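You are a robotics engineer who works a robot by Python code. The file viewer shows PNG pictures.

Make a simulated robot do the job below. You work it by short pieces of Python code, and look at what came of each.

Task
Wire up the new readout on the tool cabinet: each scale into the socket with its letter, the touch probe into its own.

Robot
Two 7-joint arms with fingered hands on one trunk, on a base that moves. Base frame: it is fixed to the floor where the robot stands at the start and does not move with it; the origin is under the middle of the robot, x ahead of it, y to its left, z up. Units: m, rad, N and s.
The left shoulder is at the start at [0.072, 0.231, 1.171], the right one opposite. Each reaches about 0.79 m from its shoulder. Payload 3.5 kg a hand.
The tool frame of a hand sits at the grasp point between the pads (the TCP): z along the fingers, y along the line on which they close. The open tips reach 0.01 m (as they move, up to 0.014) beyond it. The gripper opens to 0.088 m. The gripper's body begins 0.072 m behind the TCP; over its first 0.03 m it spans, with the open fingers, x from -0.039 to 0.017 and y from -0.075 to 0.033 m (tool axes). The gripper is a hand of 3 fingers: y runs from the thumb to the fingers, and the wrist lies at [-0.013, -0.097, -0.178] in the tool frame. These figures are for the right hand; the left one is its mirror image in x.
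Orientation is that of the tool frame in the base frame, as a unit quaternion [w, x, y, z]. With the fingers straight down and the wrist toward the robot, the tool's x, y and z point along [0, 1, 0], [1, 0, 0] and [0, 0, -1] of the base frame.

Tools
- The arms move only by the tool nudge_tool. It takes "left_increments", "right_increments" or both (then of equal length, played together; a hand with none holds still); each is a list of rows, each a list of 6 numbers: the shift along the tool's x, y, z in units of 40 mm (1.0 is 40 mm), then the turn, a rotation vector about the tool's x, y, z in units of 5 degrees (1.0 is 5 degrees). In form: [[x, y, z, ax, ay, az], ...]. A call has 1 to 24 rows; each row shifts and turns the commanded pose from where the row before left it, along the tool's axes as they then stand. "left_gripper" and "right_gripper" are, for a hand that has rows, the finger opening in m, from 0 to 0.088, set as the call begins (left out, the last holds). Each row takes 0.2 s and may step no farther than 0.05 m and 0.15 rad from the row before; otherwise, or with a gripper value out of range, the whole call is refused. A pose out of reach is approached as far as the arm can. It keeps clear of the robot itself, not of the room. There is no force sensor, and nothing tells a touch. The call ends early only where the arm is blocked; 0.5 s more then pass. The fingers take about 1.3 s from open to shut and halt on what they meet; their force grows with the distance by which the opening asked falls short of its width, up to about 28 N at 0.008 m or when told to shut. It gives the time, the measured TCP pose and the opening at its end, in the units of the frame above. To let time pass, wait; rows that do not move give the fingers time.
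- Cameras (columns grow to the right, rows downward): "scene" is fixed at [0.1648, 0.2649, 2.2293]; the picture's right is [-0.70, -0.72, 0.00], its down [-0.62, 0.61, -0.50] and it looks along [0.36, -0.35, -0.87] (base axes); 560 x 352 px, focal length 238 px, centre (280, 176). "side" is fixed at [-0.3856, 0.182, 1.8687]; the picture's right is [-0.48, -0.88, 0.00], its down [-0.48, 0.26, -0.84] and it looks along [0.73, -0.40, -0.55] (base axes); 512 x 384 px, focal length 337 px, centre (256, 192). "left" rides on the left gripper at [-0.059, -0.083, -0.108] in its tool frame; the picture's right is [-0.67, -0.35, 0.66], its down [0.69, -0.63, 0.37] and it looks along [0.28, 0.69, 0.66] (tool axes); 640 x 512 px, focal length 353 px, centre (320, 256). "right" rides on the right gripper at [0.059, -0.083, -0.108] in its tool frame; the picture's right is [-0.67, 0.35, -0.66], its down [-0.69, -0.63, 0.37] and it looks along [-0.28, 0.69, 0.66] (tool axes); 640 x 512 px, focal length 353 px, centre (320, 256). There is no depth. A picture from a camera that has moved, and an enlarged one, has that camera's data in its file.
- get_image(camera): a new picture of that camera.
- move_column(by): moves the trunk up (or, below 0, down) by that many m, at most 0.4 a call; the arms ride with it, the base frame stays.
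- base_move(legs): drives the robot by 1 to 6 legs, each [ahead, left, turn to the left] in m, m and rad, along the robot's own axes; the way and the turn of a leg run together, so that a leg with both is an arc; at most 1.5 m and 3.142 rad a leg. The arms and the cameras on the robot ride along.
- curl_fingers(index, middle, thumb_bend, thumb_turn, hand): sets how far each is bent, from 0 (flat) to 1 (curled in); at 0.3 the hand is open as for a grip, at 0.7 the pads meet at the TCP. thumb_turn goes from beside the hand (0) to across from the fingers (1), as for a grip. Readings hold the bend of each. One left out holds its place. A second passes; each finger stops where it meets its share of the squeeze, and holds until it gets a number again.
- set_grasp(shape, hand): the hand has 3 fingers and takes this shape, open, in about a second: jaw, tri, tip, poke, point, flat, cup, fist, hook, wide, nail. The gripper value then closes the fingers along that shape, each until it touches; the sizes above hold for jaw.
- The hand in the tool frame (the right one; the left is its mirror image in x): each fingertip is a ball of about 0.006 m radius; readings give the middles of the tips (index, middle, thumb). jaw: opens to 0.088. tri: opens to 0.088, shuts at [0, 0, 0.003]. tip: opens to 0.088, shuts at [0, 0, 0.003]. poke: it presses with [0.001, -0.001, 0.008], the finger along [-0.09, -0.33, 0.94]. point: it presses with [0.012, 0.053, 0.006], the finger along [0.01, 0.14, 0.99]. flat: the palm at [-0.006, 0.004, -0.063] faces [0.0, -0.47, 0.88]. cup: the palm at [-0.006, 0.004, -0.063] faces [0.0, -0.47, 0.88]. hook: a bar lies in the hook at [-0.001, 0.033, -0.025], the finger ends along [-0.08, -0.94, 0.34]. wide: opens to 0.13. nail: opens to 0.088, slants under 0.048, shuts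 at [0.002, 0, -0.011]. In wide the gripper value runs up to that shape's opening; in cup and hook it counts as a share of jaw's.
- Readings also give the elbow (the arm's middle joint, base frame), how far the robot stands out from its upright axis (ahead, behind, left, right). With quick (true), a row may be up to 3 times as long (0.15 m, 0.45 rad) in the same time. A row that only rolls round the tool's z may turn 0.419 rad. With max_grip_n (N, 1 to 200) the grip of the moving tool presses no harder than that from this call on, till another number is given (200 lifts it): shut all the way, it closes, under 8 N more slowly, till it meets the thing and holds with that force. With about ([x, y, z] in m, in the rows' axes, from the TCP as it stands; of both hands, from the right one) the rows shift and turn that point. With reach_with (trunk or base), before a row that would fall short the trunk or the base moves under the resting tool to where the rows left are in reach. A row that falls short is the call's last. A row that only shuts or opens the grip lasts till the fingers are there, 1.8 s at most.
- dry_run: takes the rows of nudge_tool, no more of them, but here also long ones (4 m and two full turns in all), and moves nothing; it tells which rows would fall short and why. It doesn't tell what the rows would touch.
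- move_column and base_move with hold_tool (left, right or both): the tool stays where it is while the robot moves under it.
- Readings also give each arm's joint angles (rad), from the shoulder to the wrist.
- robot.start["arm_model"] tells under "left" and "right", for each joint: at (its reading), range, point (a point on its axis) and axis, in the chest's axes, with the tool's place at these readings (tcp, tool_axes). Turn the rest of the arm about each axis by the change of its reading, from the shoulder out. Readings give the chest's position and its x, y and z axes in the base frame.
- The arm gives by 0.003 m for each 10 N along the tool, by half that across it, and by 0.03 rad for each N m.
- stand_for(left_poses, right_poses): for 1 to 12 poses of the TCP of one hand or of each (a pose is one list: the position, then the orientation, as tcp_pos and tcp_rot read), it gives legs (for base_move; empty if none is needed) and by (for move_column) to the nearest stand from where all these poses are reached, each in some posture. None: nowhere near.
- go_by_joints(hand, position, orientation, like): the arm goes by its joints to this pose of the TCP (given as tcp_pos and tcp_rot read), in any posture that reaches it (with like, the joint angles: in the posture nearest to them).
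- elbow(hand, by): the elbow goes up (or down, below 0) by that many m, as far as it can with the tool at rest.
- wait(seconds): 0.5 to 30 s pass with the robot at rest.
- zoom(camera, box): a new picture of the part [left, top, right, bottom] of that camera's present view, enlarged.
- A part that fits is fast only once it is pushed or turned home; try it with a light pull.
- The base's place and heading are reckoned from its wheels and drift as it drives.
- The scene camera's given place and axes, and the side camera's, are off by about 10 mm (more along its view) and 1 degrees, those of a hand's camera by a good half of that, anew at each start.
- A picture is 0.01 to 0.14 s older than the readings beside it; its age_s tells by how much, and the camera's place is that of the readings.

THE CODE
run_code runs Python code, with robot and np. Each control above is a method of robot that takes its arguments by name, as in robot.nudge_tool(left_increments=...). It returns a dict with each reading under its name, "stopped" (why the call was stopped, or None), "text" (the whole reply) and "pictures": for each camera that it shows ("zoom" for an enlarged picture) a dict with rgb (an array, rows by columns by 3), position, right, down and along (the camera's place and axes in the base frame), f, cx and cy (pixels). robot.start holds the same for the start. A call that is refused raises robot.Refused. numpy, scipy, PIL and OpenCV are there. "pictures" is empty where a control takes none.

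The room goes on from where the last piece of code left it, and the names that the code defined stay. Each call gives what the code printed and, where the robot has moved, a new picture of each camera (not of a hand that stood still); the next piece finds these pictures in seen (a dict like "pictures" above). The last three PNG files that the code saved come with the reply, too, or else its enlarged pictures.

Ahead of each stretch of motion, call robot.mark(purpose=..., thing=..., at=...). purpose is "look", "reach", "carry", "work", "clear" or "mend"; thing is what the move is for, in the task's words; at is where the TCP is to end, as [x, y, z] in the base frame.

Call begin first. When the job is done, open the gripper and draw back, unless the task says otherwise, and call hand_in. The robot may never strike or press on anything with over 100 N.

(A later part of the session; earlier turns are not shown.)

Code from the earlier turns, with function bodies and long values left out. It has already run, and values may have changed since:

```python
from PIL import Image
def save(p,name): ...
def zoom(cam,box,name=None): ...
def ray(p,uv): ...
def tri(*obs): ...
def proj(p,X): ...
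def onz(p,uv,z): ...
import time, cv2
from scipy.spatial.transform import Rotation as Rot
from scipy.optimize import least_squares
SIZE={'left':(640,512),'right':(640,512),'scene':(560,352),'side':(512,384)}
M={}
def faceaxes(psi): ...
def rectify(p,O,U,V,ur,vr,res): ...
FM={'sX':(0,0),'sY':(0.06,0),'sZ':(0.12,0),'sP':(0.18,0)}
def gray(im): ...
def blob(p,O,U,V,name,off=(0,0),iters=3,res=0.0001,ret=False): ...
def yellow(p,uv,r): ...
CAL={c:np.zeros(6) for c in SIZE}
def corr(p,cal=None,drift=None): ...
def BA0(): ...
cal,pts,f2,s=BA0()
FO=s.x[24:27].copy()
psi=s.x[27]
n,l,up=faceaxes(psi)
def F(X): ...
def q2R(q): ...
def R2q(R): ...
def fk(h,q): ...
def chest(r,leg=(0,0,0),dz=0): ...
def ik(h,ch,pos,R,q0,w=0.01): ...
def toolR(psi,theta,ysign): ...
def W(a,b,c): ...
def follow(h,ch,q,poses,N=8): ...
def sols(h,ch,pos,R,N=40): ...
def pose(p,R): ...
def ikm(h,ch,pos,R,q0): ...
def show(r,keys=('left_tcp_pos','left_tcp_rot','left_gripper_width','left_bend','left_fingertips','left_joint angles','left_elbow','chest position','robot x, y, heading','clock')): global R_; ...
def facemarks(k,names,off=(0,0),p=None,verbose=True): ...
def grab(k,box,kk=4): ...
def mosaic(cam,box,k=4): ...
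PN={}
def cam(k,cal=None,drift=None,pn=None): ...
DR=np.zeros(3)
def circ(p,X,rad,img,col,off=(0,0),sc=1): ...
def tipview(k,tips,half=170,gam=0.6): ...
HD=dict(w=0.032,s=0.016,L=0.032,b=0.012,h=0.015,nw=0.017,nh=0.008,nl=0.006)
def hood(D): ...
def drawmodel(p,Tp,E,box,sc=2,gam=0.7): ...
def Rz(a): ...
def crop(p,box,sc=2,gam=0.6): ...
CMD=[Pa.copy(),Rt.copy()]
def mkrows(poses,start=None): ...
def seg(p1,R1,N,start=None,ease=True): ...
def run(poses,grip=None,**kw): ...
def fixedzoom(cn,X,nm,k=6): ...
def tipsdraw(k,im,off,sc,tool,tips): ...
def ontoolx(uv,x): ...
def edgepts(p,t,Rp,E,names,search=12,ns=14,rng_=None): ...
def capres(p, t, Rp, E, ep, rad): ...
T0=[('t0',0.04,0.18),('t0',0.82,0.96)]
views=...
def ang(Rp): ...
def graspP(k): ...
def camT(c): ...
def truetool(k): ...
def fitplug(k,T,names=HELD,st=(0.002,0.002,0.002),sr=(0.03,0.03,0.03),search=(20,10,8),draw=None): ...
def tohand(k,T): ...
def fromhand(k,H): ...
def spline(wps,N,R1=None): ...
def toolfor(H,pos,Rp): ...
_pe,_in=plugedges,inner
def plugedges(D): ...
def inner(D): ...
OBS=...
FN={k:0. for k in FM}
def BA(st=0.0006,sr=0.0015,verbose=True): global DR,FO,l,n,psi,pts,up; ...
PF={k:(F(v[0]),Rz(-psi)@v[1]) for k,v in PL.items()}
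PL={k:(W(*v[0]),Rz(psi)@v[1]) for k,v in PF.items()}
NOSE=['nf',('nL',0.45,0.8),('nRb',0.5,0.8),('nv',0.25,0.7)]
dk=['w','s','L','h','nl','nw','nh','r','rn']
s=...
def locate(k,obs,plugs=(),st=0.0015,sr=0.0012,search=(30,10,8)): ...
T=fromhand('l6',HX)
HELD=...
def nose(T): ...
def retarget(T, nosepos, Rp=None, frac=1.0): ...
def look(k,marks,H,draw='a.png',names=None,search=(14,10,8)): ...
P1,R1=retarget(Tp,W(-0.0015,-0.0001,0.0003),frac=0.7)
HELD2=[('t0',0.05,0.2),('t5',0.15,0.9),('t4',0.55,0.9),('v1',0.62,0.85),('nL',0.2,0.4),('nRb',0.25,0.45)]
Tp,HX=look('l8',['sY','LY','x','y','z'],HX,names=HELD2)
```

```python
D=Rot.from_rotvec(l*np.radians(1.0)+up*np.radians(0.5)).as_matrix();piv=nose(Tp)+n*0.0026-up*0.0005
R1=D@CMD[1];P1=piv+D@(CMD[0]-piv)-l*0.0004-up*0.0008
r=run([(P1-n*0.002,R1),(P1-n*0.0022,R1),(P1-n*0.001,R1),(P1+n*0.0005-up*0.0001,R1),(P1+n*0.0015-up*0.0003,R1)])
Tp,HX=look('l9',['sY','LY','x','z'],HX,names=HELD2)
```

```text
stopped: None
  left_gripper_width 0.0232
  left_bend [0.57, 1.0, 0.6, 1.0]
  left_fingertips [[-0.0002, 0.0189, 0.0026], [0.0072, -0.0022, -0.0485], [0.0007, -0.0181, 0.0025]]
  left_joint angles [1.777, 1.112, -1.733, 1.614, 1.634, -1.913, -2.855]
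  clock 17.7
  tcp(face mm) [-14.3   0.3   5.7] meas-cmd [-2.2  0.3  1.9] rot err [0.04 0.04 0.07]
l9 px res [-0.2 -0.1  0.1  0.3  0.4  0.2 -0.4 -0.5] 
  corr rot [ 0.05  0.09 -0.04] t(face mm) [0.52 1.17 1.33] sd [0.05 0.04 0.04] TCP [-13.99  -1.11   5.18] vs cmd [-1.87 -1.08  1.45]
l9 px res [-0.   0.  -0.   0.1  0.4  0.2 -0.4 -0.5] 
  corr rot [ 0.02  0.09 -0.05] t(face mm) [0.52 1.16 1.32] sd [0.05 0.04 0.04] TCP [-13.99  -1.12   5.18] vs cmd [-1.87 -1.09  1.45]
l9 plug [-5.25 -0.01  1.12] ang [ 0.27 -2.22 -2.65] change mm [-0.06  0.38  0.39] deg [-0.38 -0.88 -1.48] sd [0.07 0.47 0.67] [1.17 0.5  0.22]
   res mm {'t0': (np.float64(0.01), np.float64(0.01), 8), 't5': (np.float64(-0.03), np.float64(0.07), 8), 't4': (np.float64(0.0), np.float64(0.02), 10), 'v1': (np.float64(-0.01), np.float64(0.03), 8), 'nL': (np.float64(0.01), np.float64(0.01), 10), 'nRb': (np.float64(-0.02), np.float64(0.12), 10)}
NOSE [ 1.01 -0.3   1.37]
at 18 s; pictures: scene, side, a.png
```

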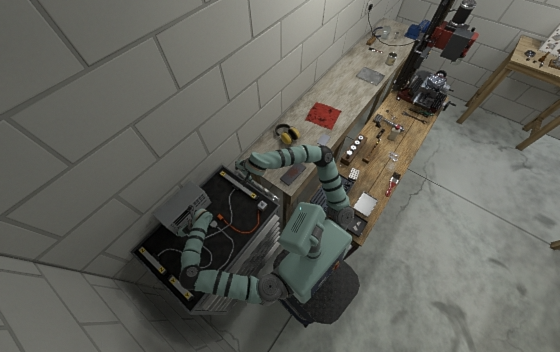

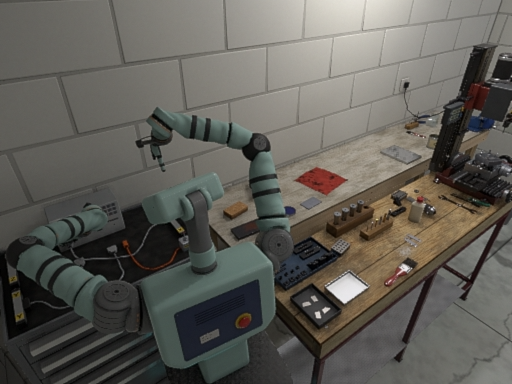

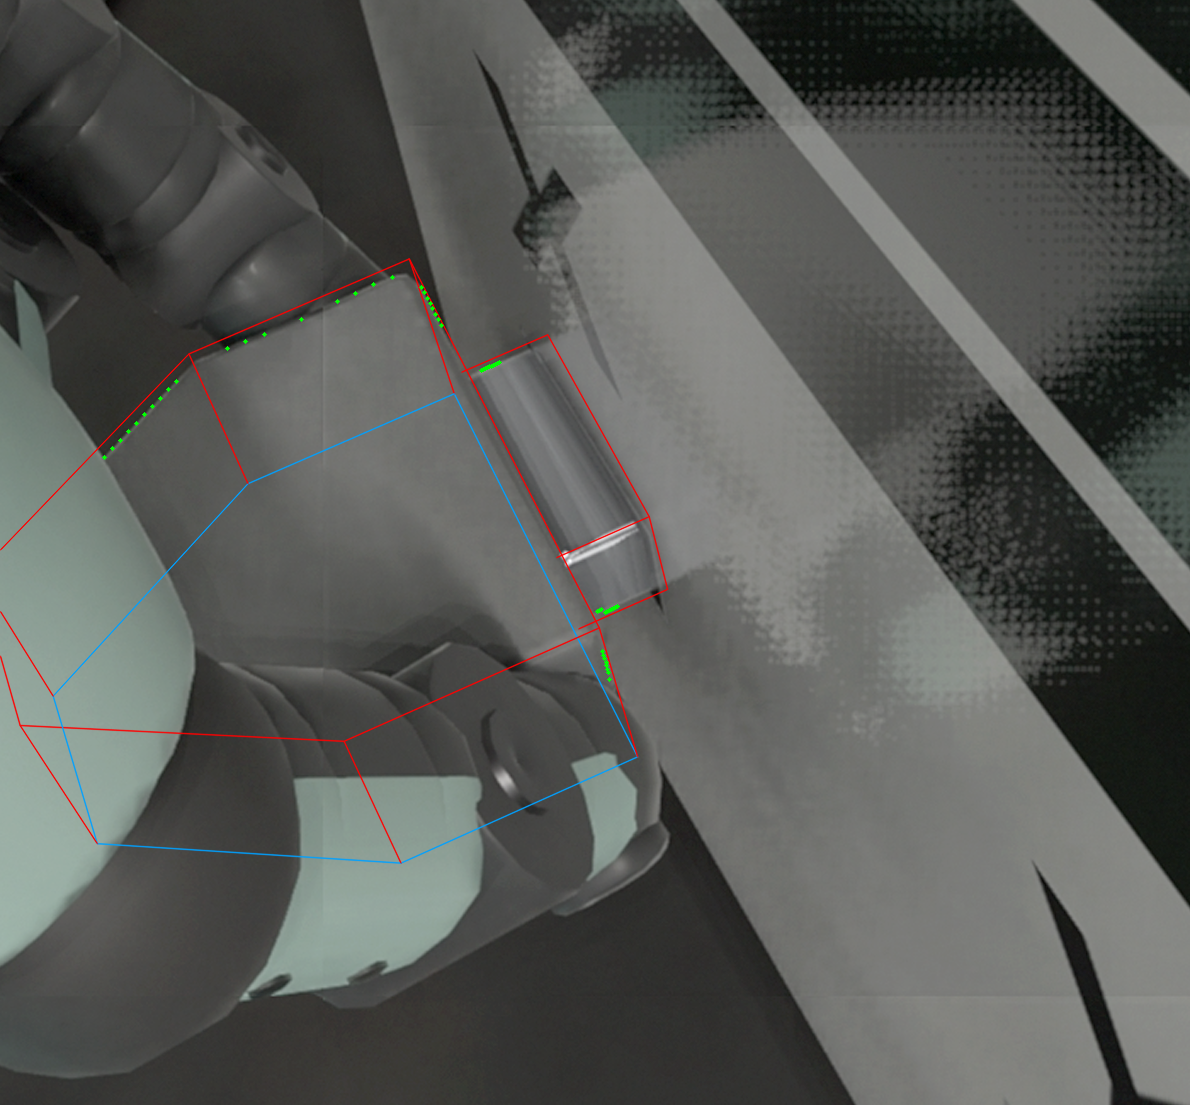

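```python
print('camera',F(cam('l9')['position'])*1000)
fixedzoom('side',W(-0.03,0,0),'si9');fixedzoom('scene',W(-0.03,0,0),'sc9')
for nm,f in(('si9','a.png'),('sc9','b.png')):
    uv=proj(cam(nm),W(-0.02,0,0));box=(uv[0]-70,uv[1]-55,uv[0]+70,uv[1]+55)
    Image.fromarray(np.hstack([drawmodel(cam(nm),[],{},box,5,0.7),drawmodel(cam(nm),[Tp],plugedges(HD),box,5,0.7)])).save(f)
M['z9']=zoom('left',[300,260,406.67,345.33])|{'cam':'left','stand':1,'tool':M['l9']['tool']};PN['z9']=PN['l9']
def rect(w,h,b=0,nn=0): 
    P=[np.array([nn,b+w/2*i,h/2*j]) for i,j in((1,1),(-1,1),(-1,-1),(1,-1))];return {f'r{i}':(P[i],P[(i+1)%4]) for i in range(4)}
im=drawmodel(cam('z9'),[],{},(150,100,500,450),2,0.7);im2=drawmodel(cam('z9'),[(FO,Rz(psi))],rect(0.0179,0.0089),(150,100,500,450),2,0.7)
Image.fromarray(np.hstack([im,im2])).save('c.png')
```

```text
camera [-26.9663 -91.874  129.1376]
at 18 s; pictures: a.png, b.png, c.png
```

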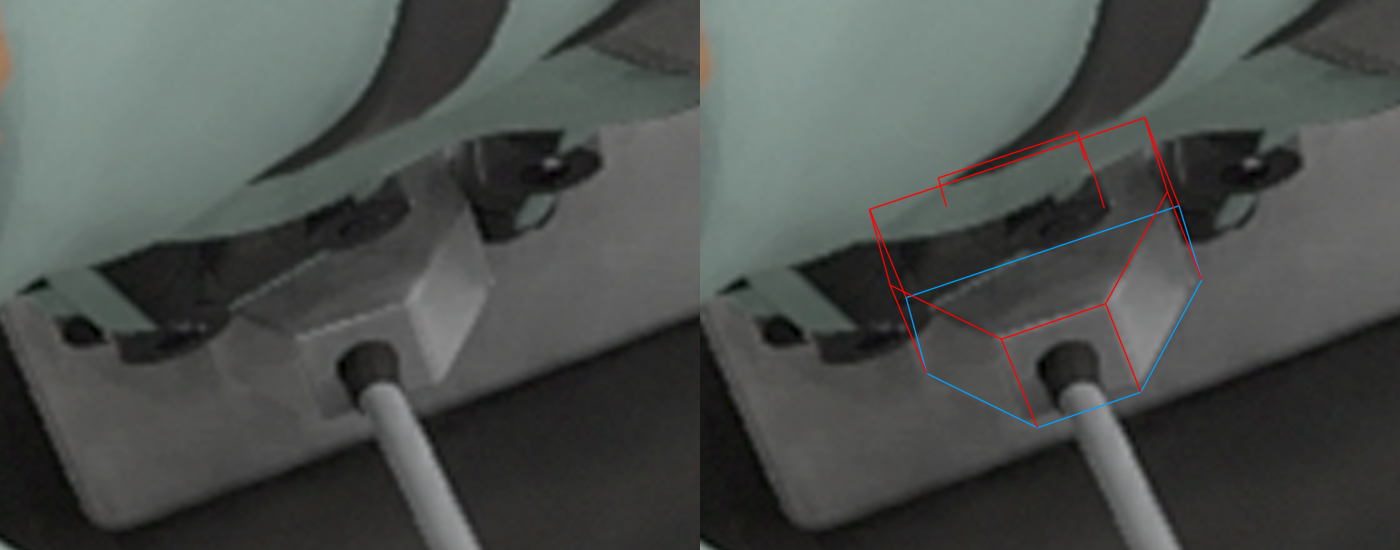

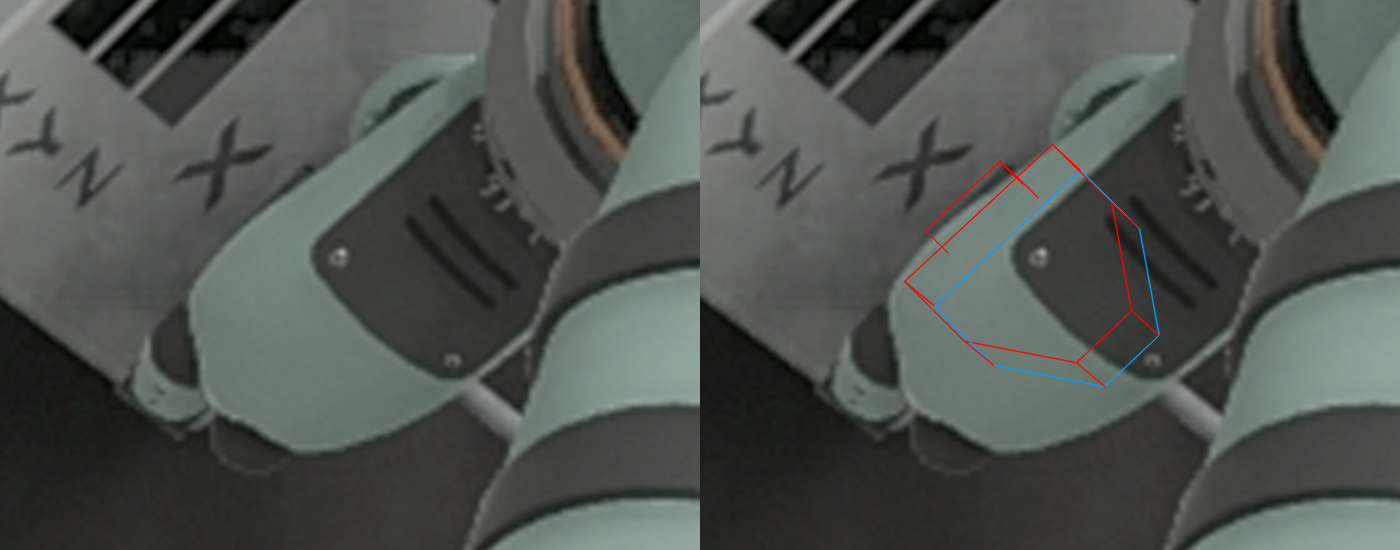

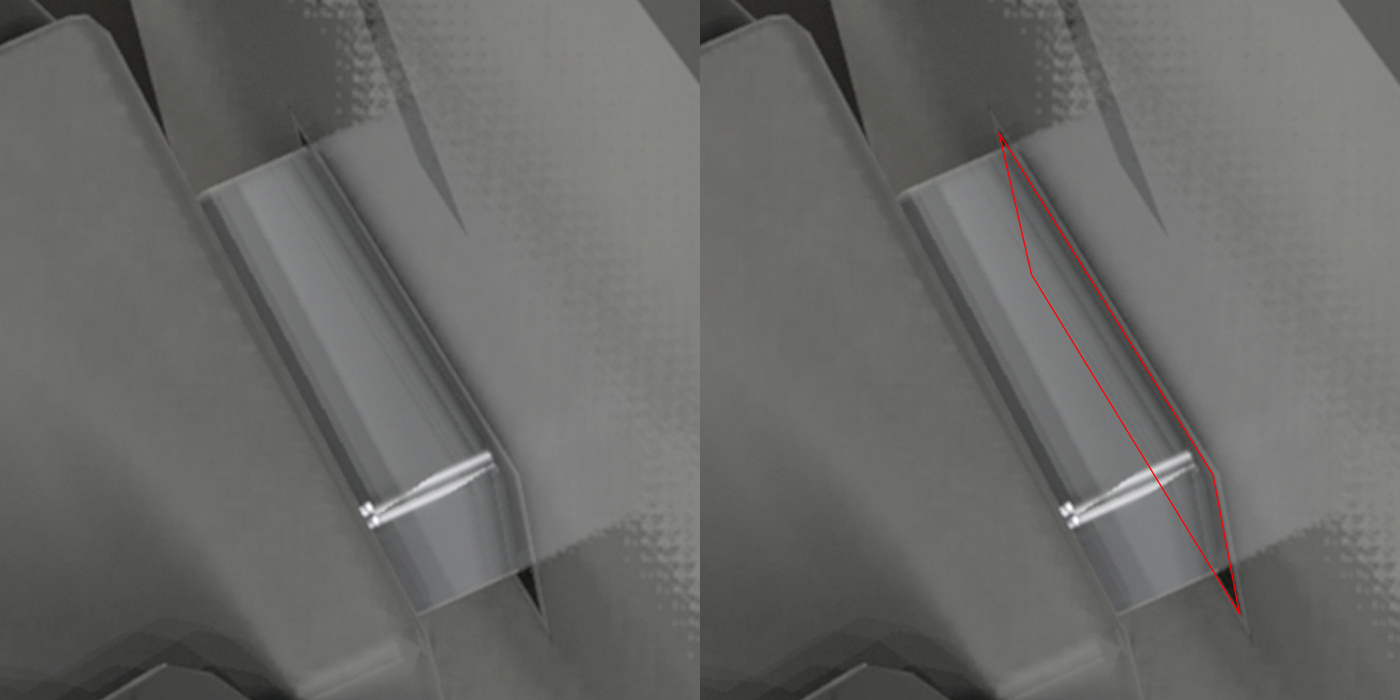

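```python
fixedzoom('side',W(-0.06,-0.08,-0.02),'si9b')
ims=[]
for T in (PL['Y'],PL['Z'],Tp):
    uv=proj(cam('si9b'),T[0]-n*0.02);box=(uv[0]-45,uv[1]-45,uv[0]+45,uv[1]+45)
    ims.append(np.vstack([drawmodel(cam('si9b'),[],{},box,5,0.7),drawmodel(cam('si9b'),[T],{k:v for k,v in plugedges(HD).items() if k in('t1','t2','t3','t4','t5','b1','b2','b3','b4','v2','v3','v4','v5')},box,5,0.7)]))
Image.fromarray(np.hstack(ims)).save('a.png')
for nm in('sP','k30','k32','k00'): 
    try:
        rr=blob(cam('si9b'),FO,-l,up,nm);print(nm,(rr[1]-FM[nm])*1000,rr[2])
    except Exception as e: print(nm,e)
save(M['si9b'],'b.png')
```

```text
sP [-0.0168 -0.0104] 15.2
k30 'NoneType' object is not subscriptable
k32 'NoneType' object is not subscriptable
k00 [ 5.8786 -1.218 ] 338.39000000000004
at 18 s; pictures: a.png, b.png
```

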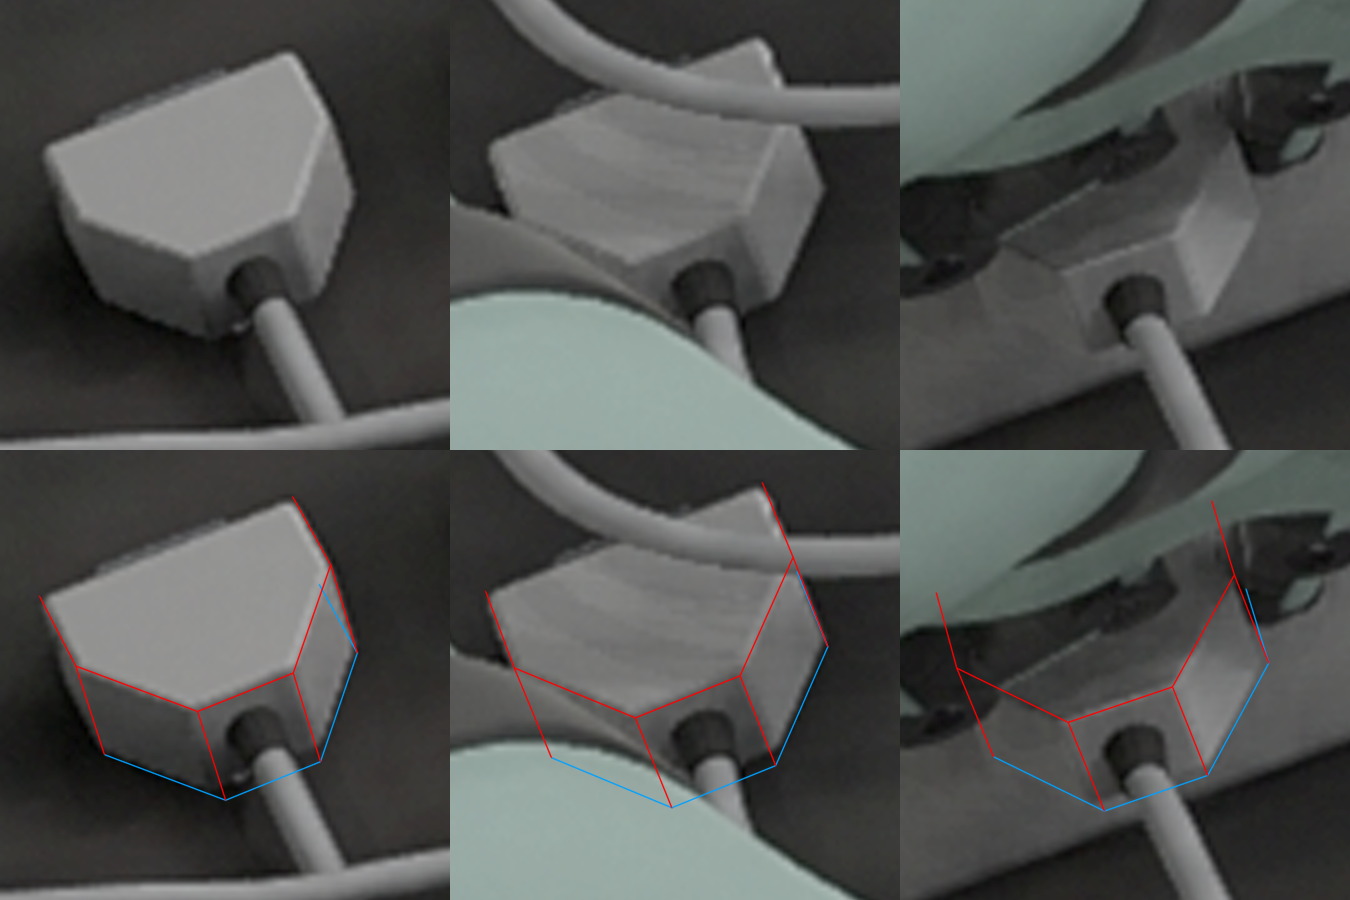

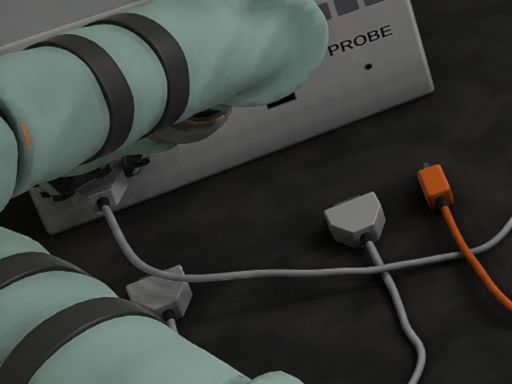

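```python
acc=[robot.zoom(camera='left',box=[300,260,406.67,345.33])['pictures']['zoom']['rgb'].astype(float) for i in range(4)]
print([np.abs(a-acc[0]).mean() for a in acc])
M['z9']['rgb']=np.mean(acc,0).astype(np.uint8);M['z9'].pop('g',None)
def enh(p,box,sc):
    im=crop(p,box,sc,1).astype(float);lo,hi=np.percentile(im,1),np.percentile(im,97);return np.clip((im-lo)/(hi-lo)*255,0,255).astype(np.uint8)
Image.fromarray(np.hstack([enh(M['z9'],(265,145,345,245),8),enh(M['z9'],(360,320,440,420),8)])).save('a.png')
HELD3=[('t0',0.06,0.2),('t0',0.3,0.7),('t5',0.12,0.6),('v1',0.62,0.85),('nL',0.15,0.7),('nRb',0.25,0.7)]
c=cam('z9');T=Tp
T=fitplug('z9',T,HELD3,st=(0.002,0.002,0.002),search=(12,8,6));print(F(nose(T))*1000)
im=drawmodel(c,[T],plugedges(HD),(60,60,500,500),2.5,0.7)
for nm,uv in edgepts(c,*T,plugedges(HD),HELD3,search=6,ns=10): cv2.circle(im,tuple(np.round((uv-60)*2.5).astype(int)),2,(0,255,0),-1)
Image.fromarray(im).save('b.png')
```

```text
[np.float64(0.0), np.float64(1.8900136311848958), np.float64(1.7978251139322916), np.float64(0.8380126953125)]
z9 plug [-5.58 -0.44  1.91] ang [ 0.37  4.24 -0.37] change mm [-0.28 -0.44  0.8 ] deg [-0.    6.48  2.26] sd [0.11 0.58 0.83] [1.6  0.97 0.47]
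   res mm {'t0': (np.float64(0.01), np.float64(0.08), 17), 't5': (np.float64(0.06), np.float64(0.08), 3), 'nL': (np.float64(-0.02), np.float64(0.02), 6), 'nRb': (np.float64(-0.0), np.float64(0.02), 6)}
[ 0.6746 -0.4821  1.4466]
at 18 s; pictures: a.png, b.png
```

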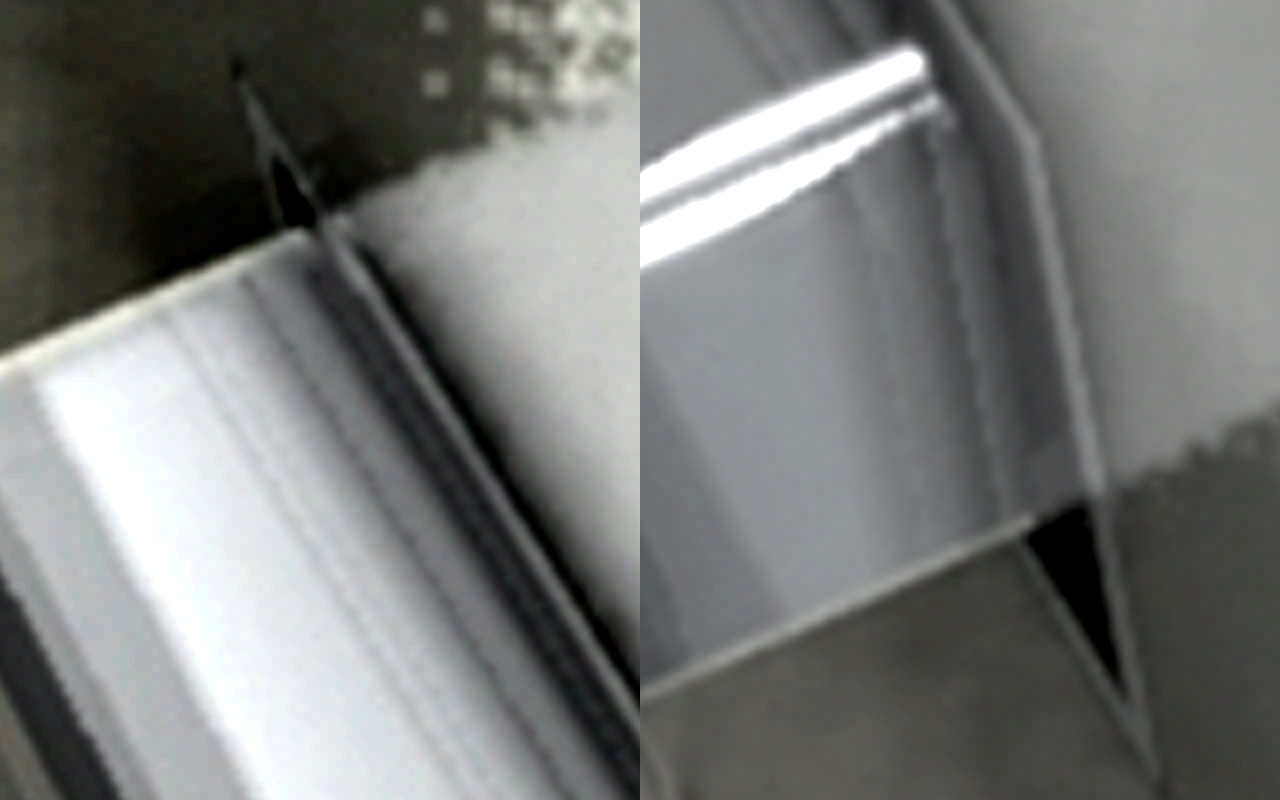

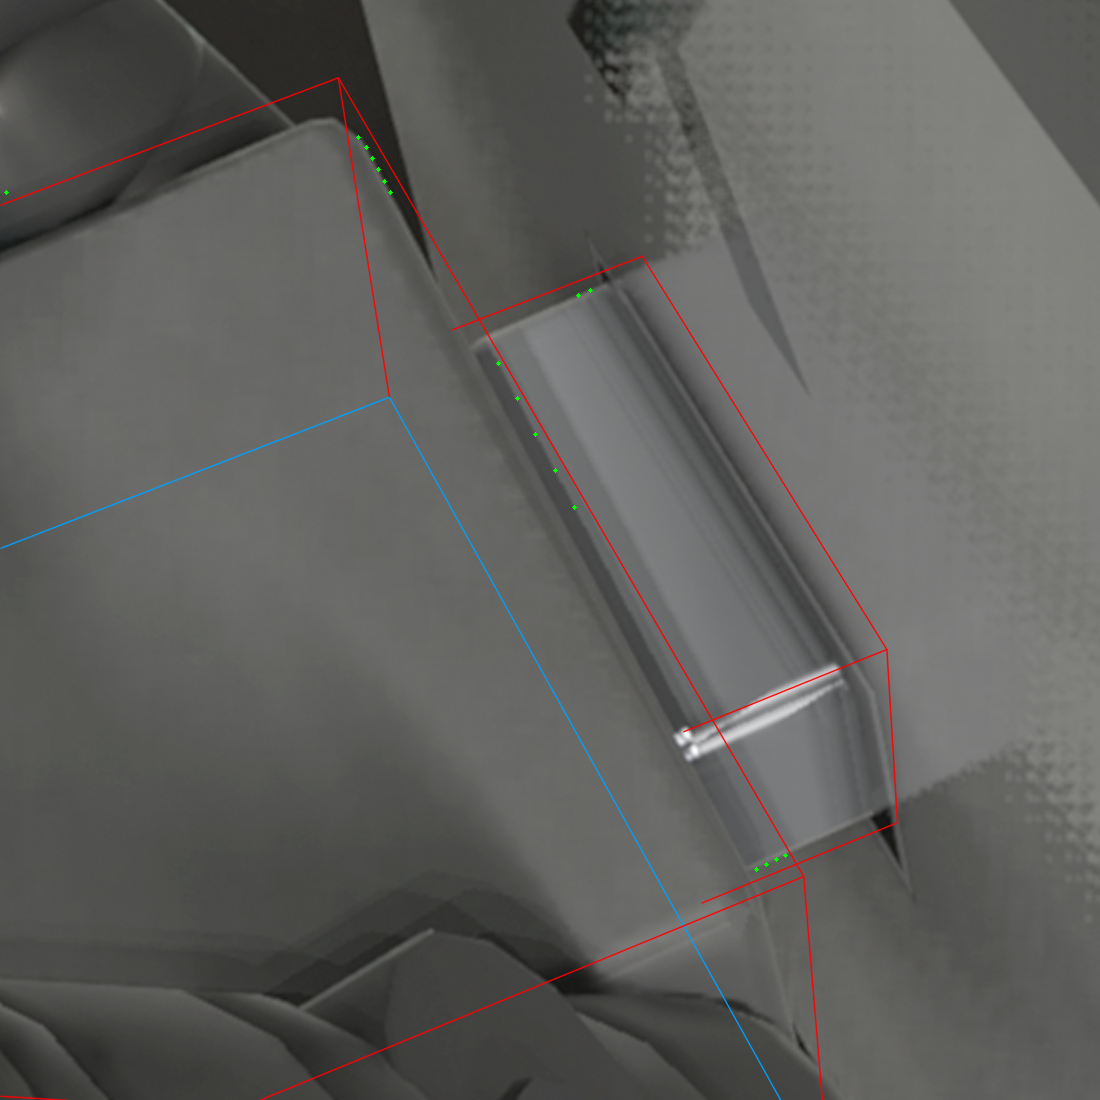

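```python
def onface(p,uv,nn=0):
    o,d=ray(p,uv);return F(o+d*(nn-(o-FO)@n)/(d@n))
print([ (onface(cam('z9'),uv)*1000).round(2) for uv in[(303.5,174.1),(409.4,384.75),(299.4,165),(420,406.3)]])
def push(dn,dl=0,du=0,yaw=0,pitch=0,piv=None,N=4,**kw):
    piv=W(0,0,0) if piv is None else piv
    D=Rot.from_rotvec(l*np.radians(pitch)+up*np.radians(yaw)).as_matrix()
    return run(seg(piv+D@(CMD[0]-piv)+n*dn+l*dl+up*du,D@CMD[1],N,ease=False),**kw)
r=push(0.004,-0.0004,-0.0004,yaw=1.5)
HELD2=[('t0',0.06,0.2),('t5',0.15,0.9),('t4',0.55,0.9),('v1',0.62,0.85)]
Tp,HX=look('l10',['sY','LY','x','z'],HX,names=HELD2)
```

```text
[array([-0.  ,  8.31,  4.21]), array([ 0.  , -7.53, -3.39]), array([-0.  ,  8.89,  4.7 ]), array([-0.  , -9.03, -4.21])]
stopped: None
  left_gripper_width 0.0234
  left_bend [0.57, 1.0, 0.6, 1.0]
  left_fingertips [[-0.0009, 0.0199, 0.0021], [0.0072, -0.0022, -0.0485], [0.0019, -0.018, 0.002]]
  left_joint angles [1.777, 1.093, -1.733, 1.581, 1.653, -1.922, -2.848]
  clock 18.9
  tcp(face mm) [-12.4  -0.5   5.4] meas-cmd [-4.3  0.2  2. ] rot err [-0.19  0.23 -0.29]
l10 px res [ 0.2  0.1 -0.3 -0.1  0.  -0.1  0.1  0.2] 
  corr rot [-0.02  0.01 -0.05] t(face mm) [1.73 0.12 0.77] sd [0.05 0.04 0.04] TCP [-11.95  -1.83   5.16] vs cmd [-3.83 -1.08  1.83]
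l10 px res [ 0.1 -0.1 -0.2  0.   0.  -0.2  0.2  0.2] 
  corr rot [ 0.    0.01 -0.04] t(face mm) [1.73 0.13 0.78] sd [0.05 0.04 0.04] TCP [-11.95  -1.81   5.17] vs cmd [-3.83 -1.06  1.84]
l10 plug [-4.33 -0.85  1.37] ang [ 0.09 -3.03 -3.32] change mm [-1.06 -0.36  0.33] deg [-0.04 -1.08 -1.97] sd [0.1  0.88 1.02] [1.6  0.69 0.24]
   res mm {'t0': (np.float64(0.08), np.float64(0.24), 10), 't5': (np.float64(-0.02), np.float64(0.09), 8), 't4': (np.float64(0.01), np.float64(0.01), 9), 'v1': (np.float64(0.01), np.float64(0.25), 10)}
NOSE [ 1.92 -1.22  1.7 ]
at 19 s; pictures: scene, side, a.png
```

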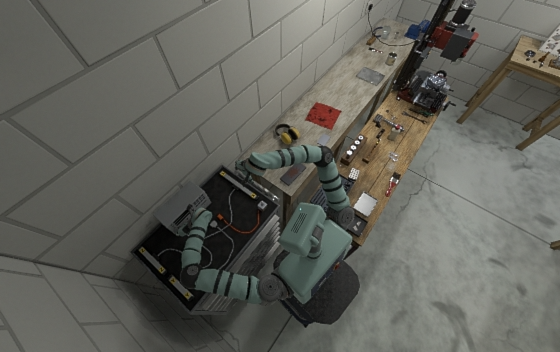

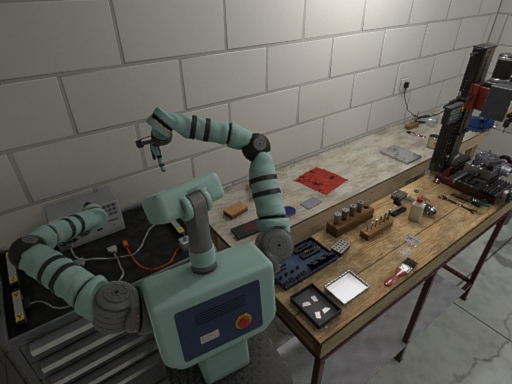

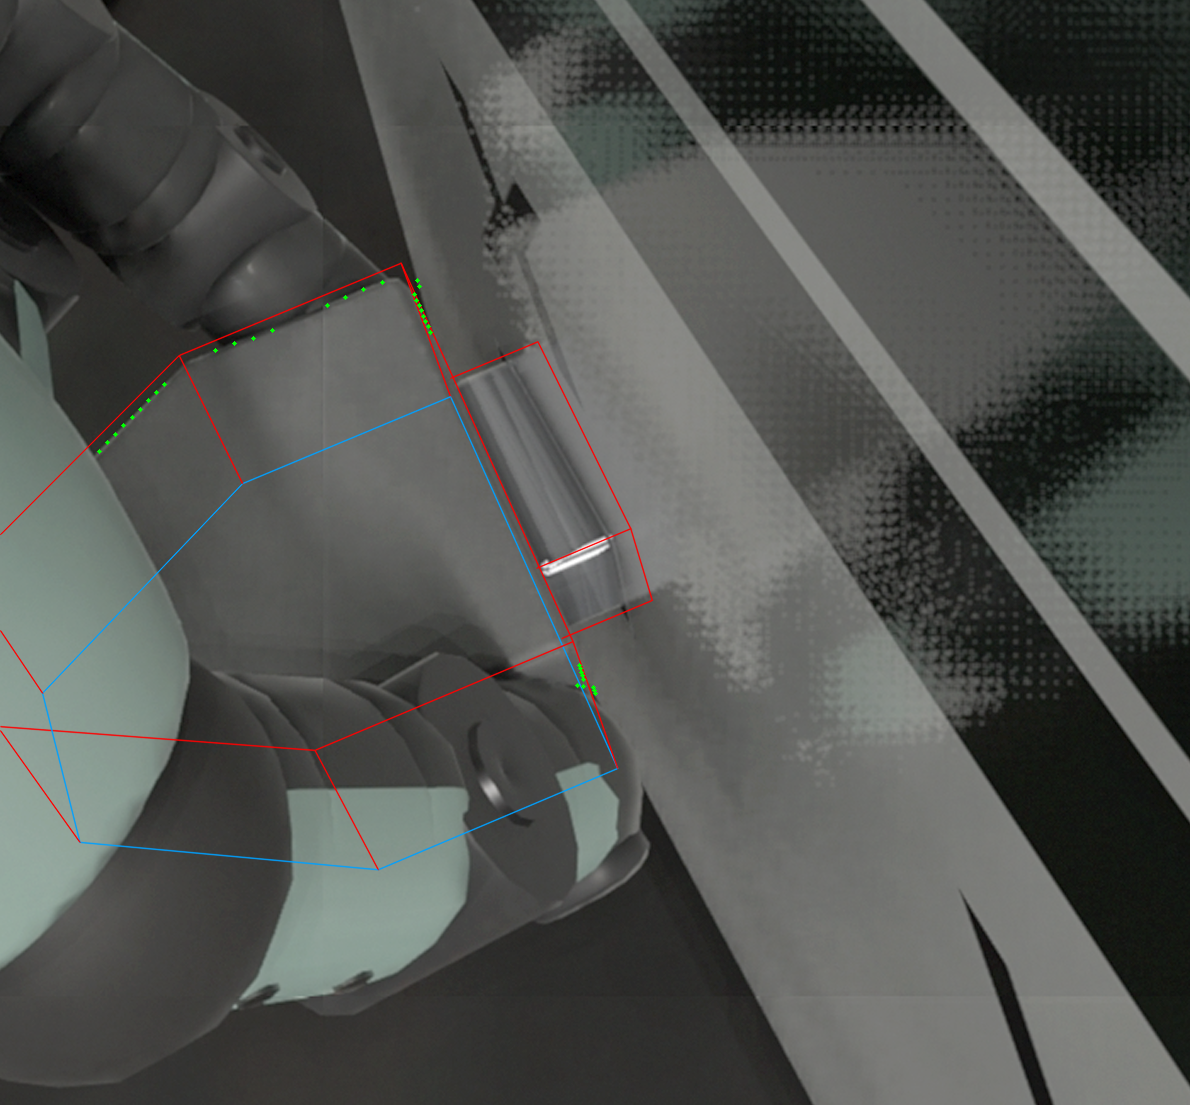

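```python
def z6(k,ref,box=[290,260,396.67,345.33]):
    acc=[robot.zoom(camera='left',box=box)['pictures']['zoom'] for i in range(3)]
    M[k]=acc[0]|{'cam':'left','stand':1,'tool':M[ref]['tool'],'rgb':np.mean([a['rgb'] for a in acc],0).astype(np.uint8)};PN[k]=PN[ref];return M[k]
z6('z10','l10')
uv=proj(cam('z10'),np.array([W(0,0.0085,0.004),W(0,-0.0085,-0.004)]));print(uv)
bx=[(int(u[0]-40),int(u[1]-50),int(u[0]+40),int(u[1]+50)) for u in uv];print(bx)
Image.fromarray(np.hstack([enh(M['z10'],b,8) for b in bx])).save('a.png')
Image.fromarray(enh(M['z10'],(0,0,640,512),2)).save('b.png')
fixedzoom('side',W(-0.06,-0.08,-0.02),'si10');rr=blob(cam('si10'),FO,-l,up,'sP');print((rr[1]-FM['sP'])*1000)
uv=proj(cam('si10'),W(-0.02,0,0));box=(uv[0]-70,uv[1]-55,uv[0]+70,uv[1]+55)
Image.fromarray(np.hstack([drawmodel(cam('si10'),[],{},box,5,0.7),drawmodel(cam('si10'),[Tp],plugedges(HD),box,5,0.7)])).save('c.png')
```

```text
[[338.8568 179.2514]
 [446.9991 406.5865]]
[(298, 129, 378, 229), (406, 356, 486, 456)]
[-0.0289 -0.0096]
at 19 s; pictures: a.png, b.png, c.png
```

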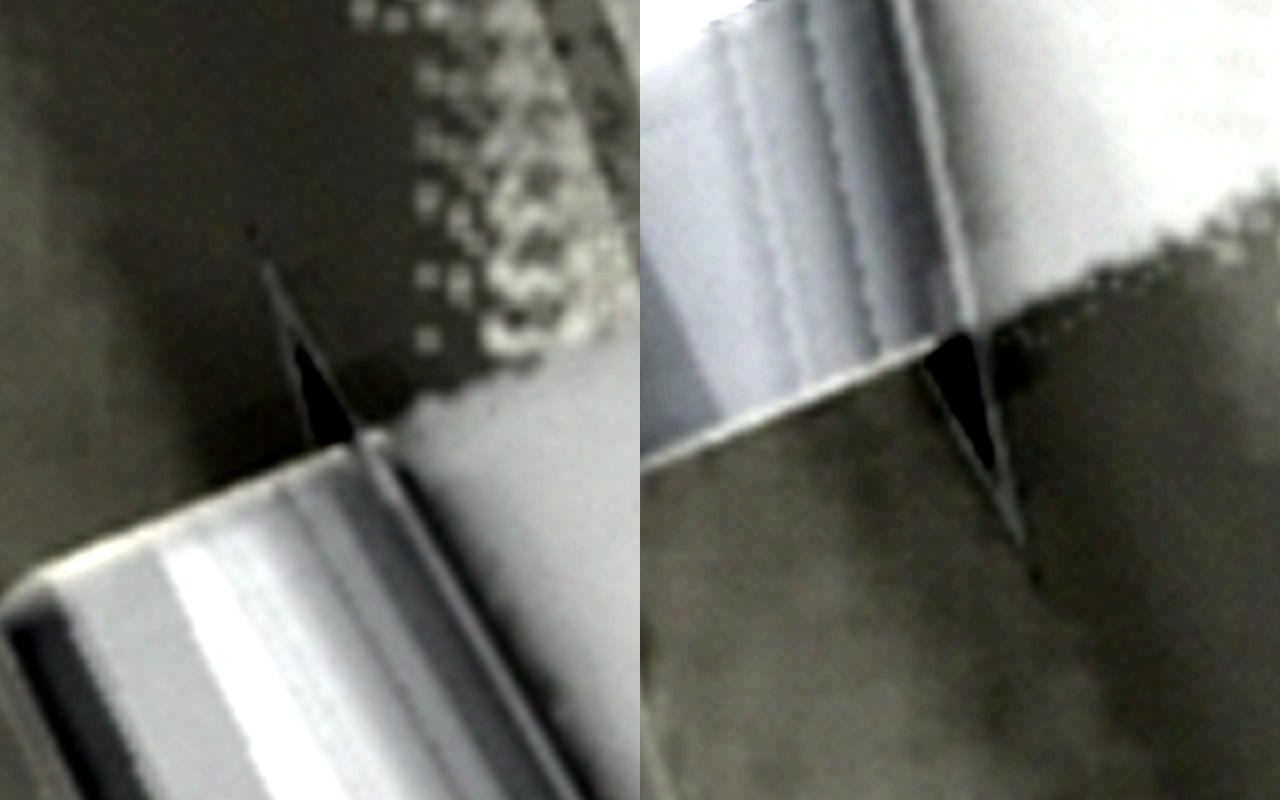

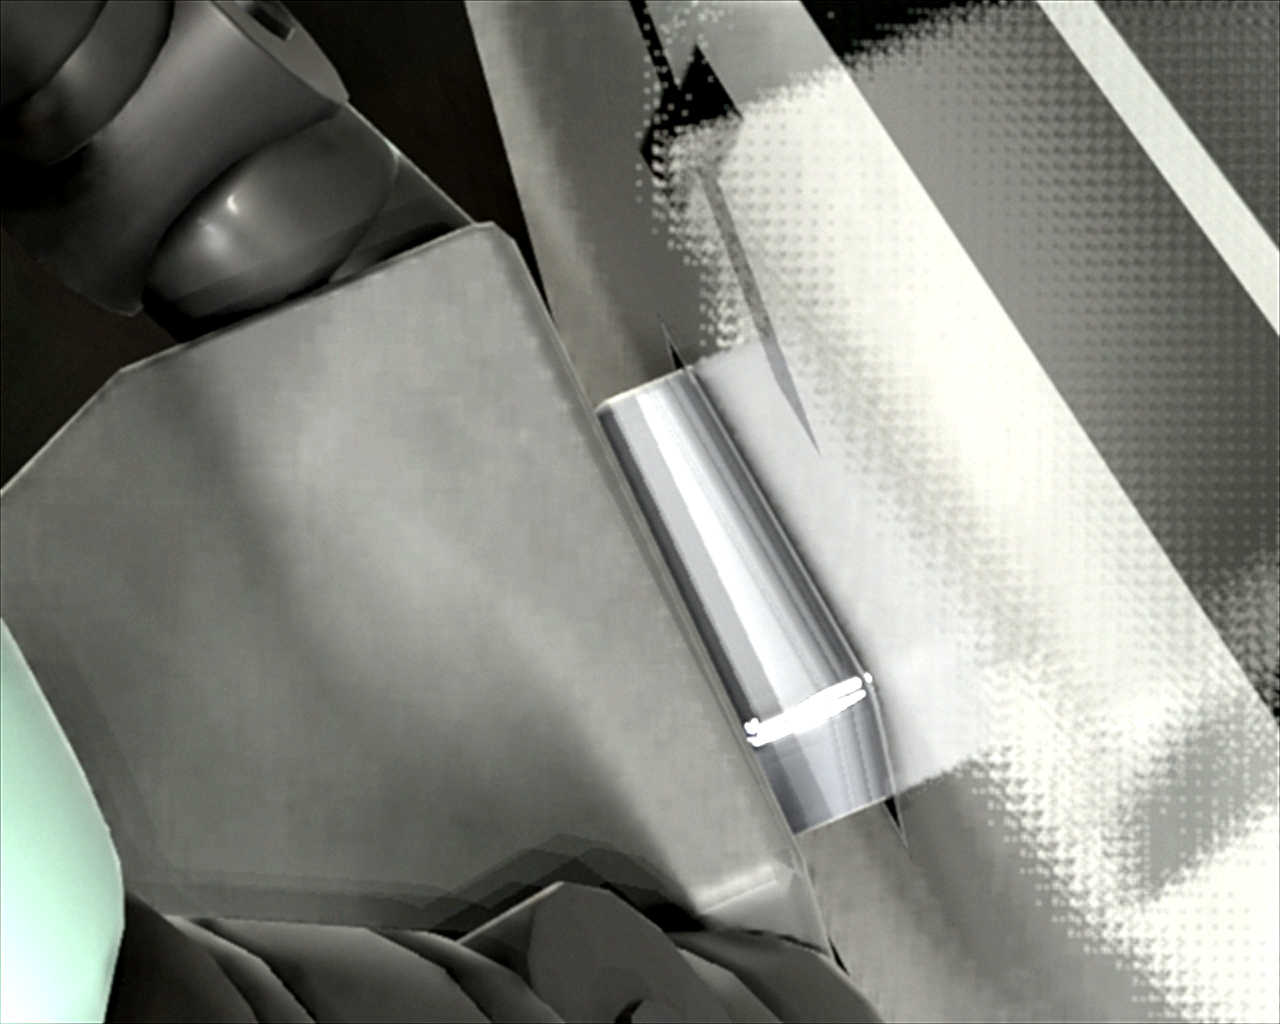

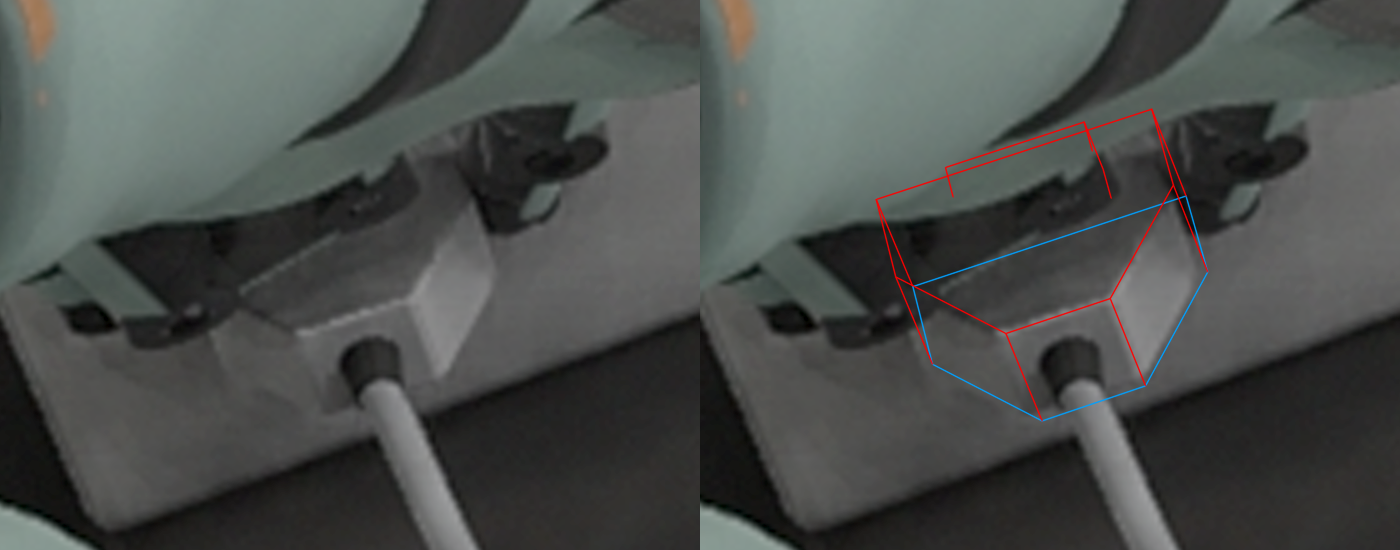

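```python
r=push(0.004,0,-0.0008,yaw=3.0,pitch=0.5)
Tp,HX=look('l11',['sY','LY','x','z'],HX,names=HELD2[:3],draw=None)
print('camera',F(cam('l11')['position'])*1000)
z6('z11','l11');Image.fromarray(enh(M['z11'],(0,0,640,512),2)).save('b.png')
fixedzoom('scene',W(-0.03,-0.05,0.05),'sc11');Image.fromarray(crop(M['sc11'],(0,0,560,352),2,0.8)).save('c.png')
```

```text
stopped: None
  left_gripper_width 0.0238
  left_bend [0.57, 1.0, 0.6, 1.0]
  left_fingertips [[-0.0009, 0.0199, 0.0021], [0.0072, -0.0022, -0.0485], [0.0008, -0.0175, 0.002]]
  left_joint angles [1.782, 1.052, -1.742, 1.517, 1.707, -1.958, -2.819]
  clock 20.0
  tcp(face mm) [-9.6 -1.7  4.7] meas-cmd [-5.5 -0.5  2.1] rot err [-0.16  0.2  -0.04]
l11 px res [ 4.6 97.7 -1.8 -1.1  0.1  0.4 -0.  -0.8] 
  corr rot [-1.87 -0.08 -0.03] t(face mm) [ 1.42 -1.    1.02] sd [0.07 0.29 0.05] TCP [-8.65 -4.13  5.63] vs cmd [-4.61 -2.96  3.02]
l11 px res [ 0.3 -0.  -0.3 -0.2 -0.3 -0.5  0.5  1.7] 
  corr rot [-0.04 -0.07  0.01] t(face mm) [1.62 0.37 0.89] sd [0.05 0.04 0.05] TCP [-8.45 -2.77  5.45] vs cmd [-4.41 -1.59  2.85]
l11 plug [-0.55 -1.35  1.69] ang [ 0.38 -2.58  0.2 ] change mm [0.38 0.04 0.09] deg [ 0.21 -0.05  0.36] sd [0.14 0.82 0.96] [1.62 1.21 1.09]
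   res mm {'t0': (np.float64(-0.0), np.float64(0.01), 8), 't5': (np.float64(-0.01), np.float64(0.07), 8), 't4': (np.float64(-0.0), np.float64(0.01), 9)}
NOSE [ 5.71 -1.33  1.97]
camera [-12.7054 -93.8357 129.7843]
at 20 s; pictures: scene, left, side, b.png, c.png
```

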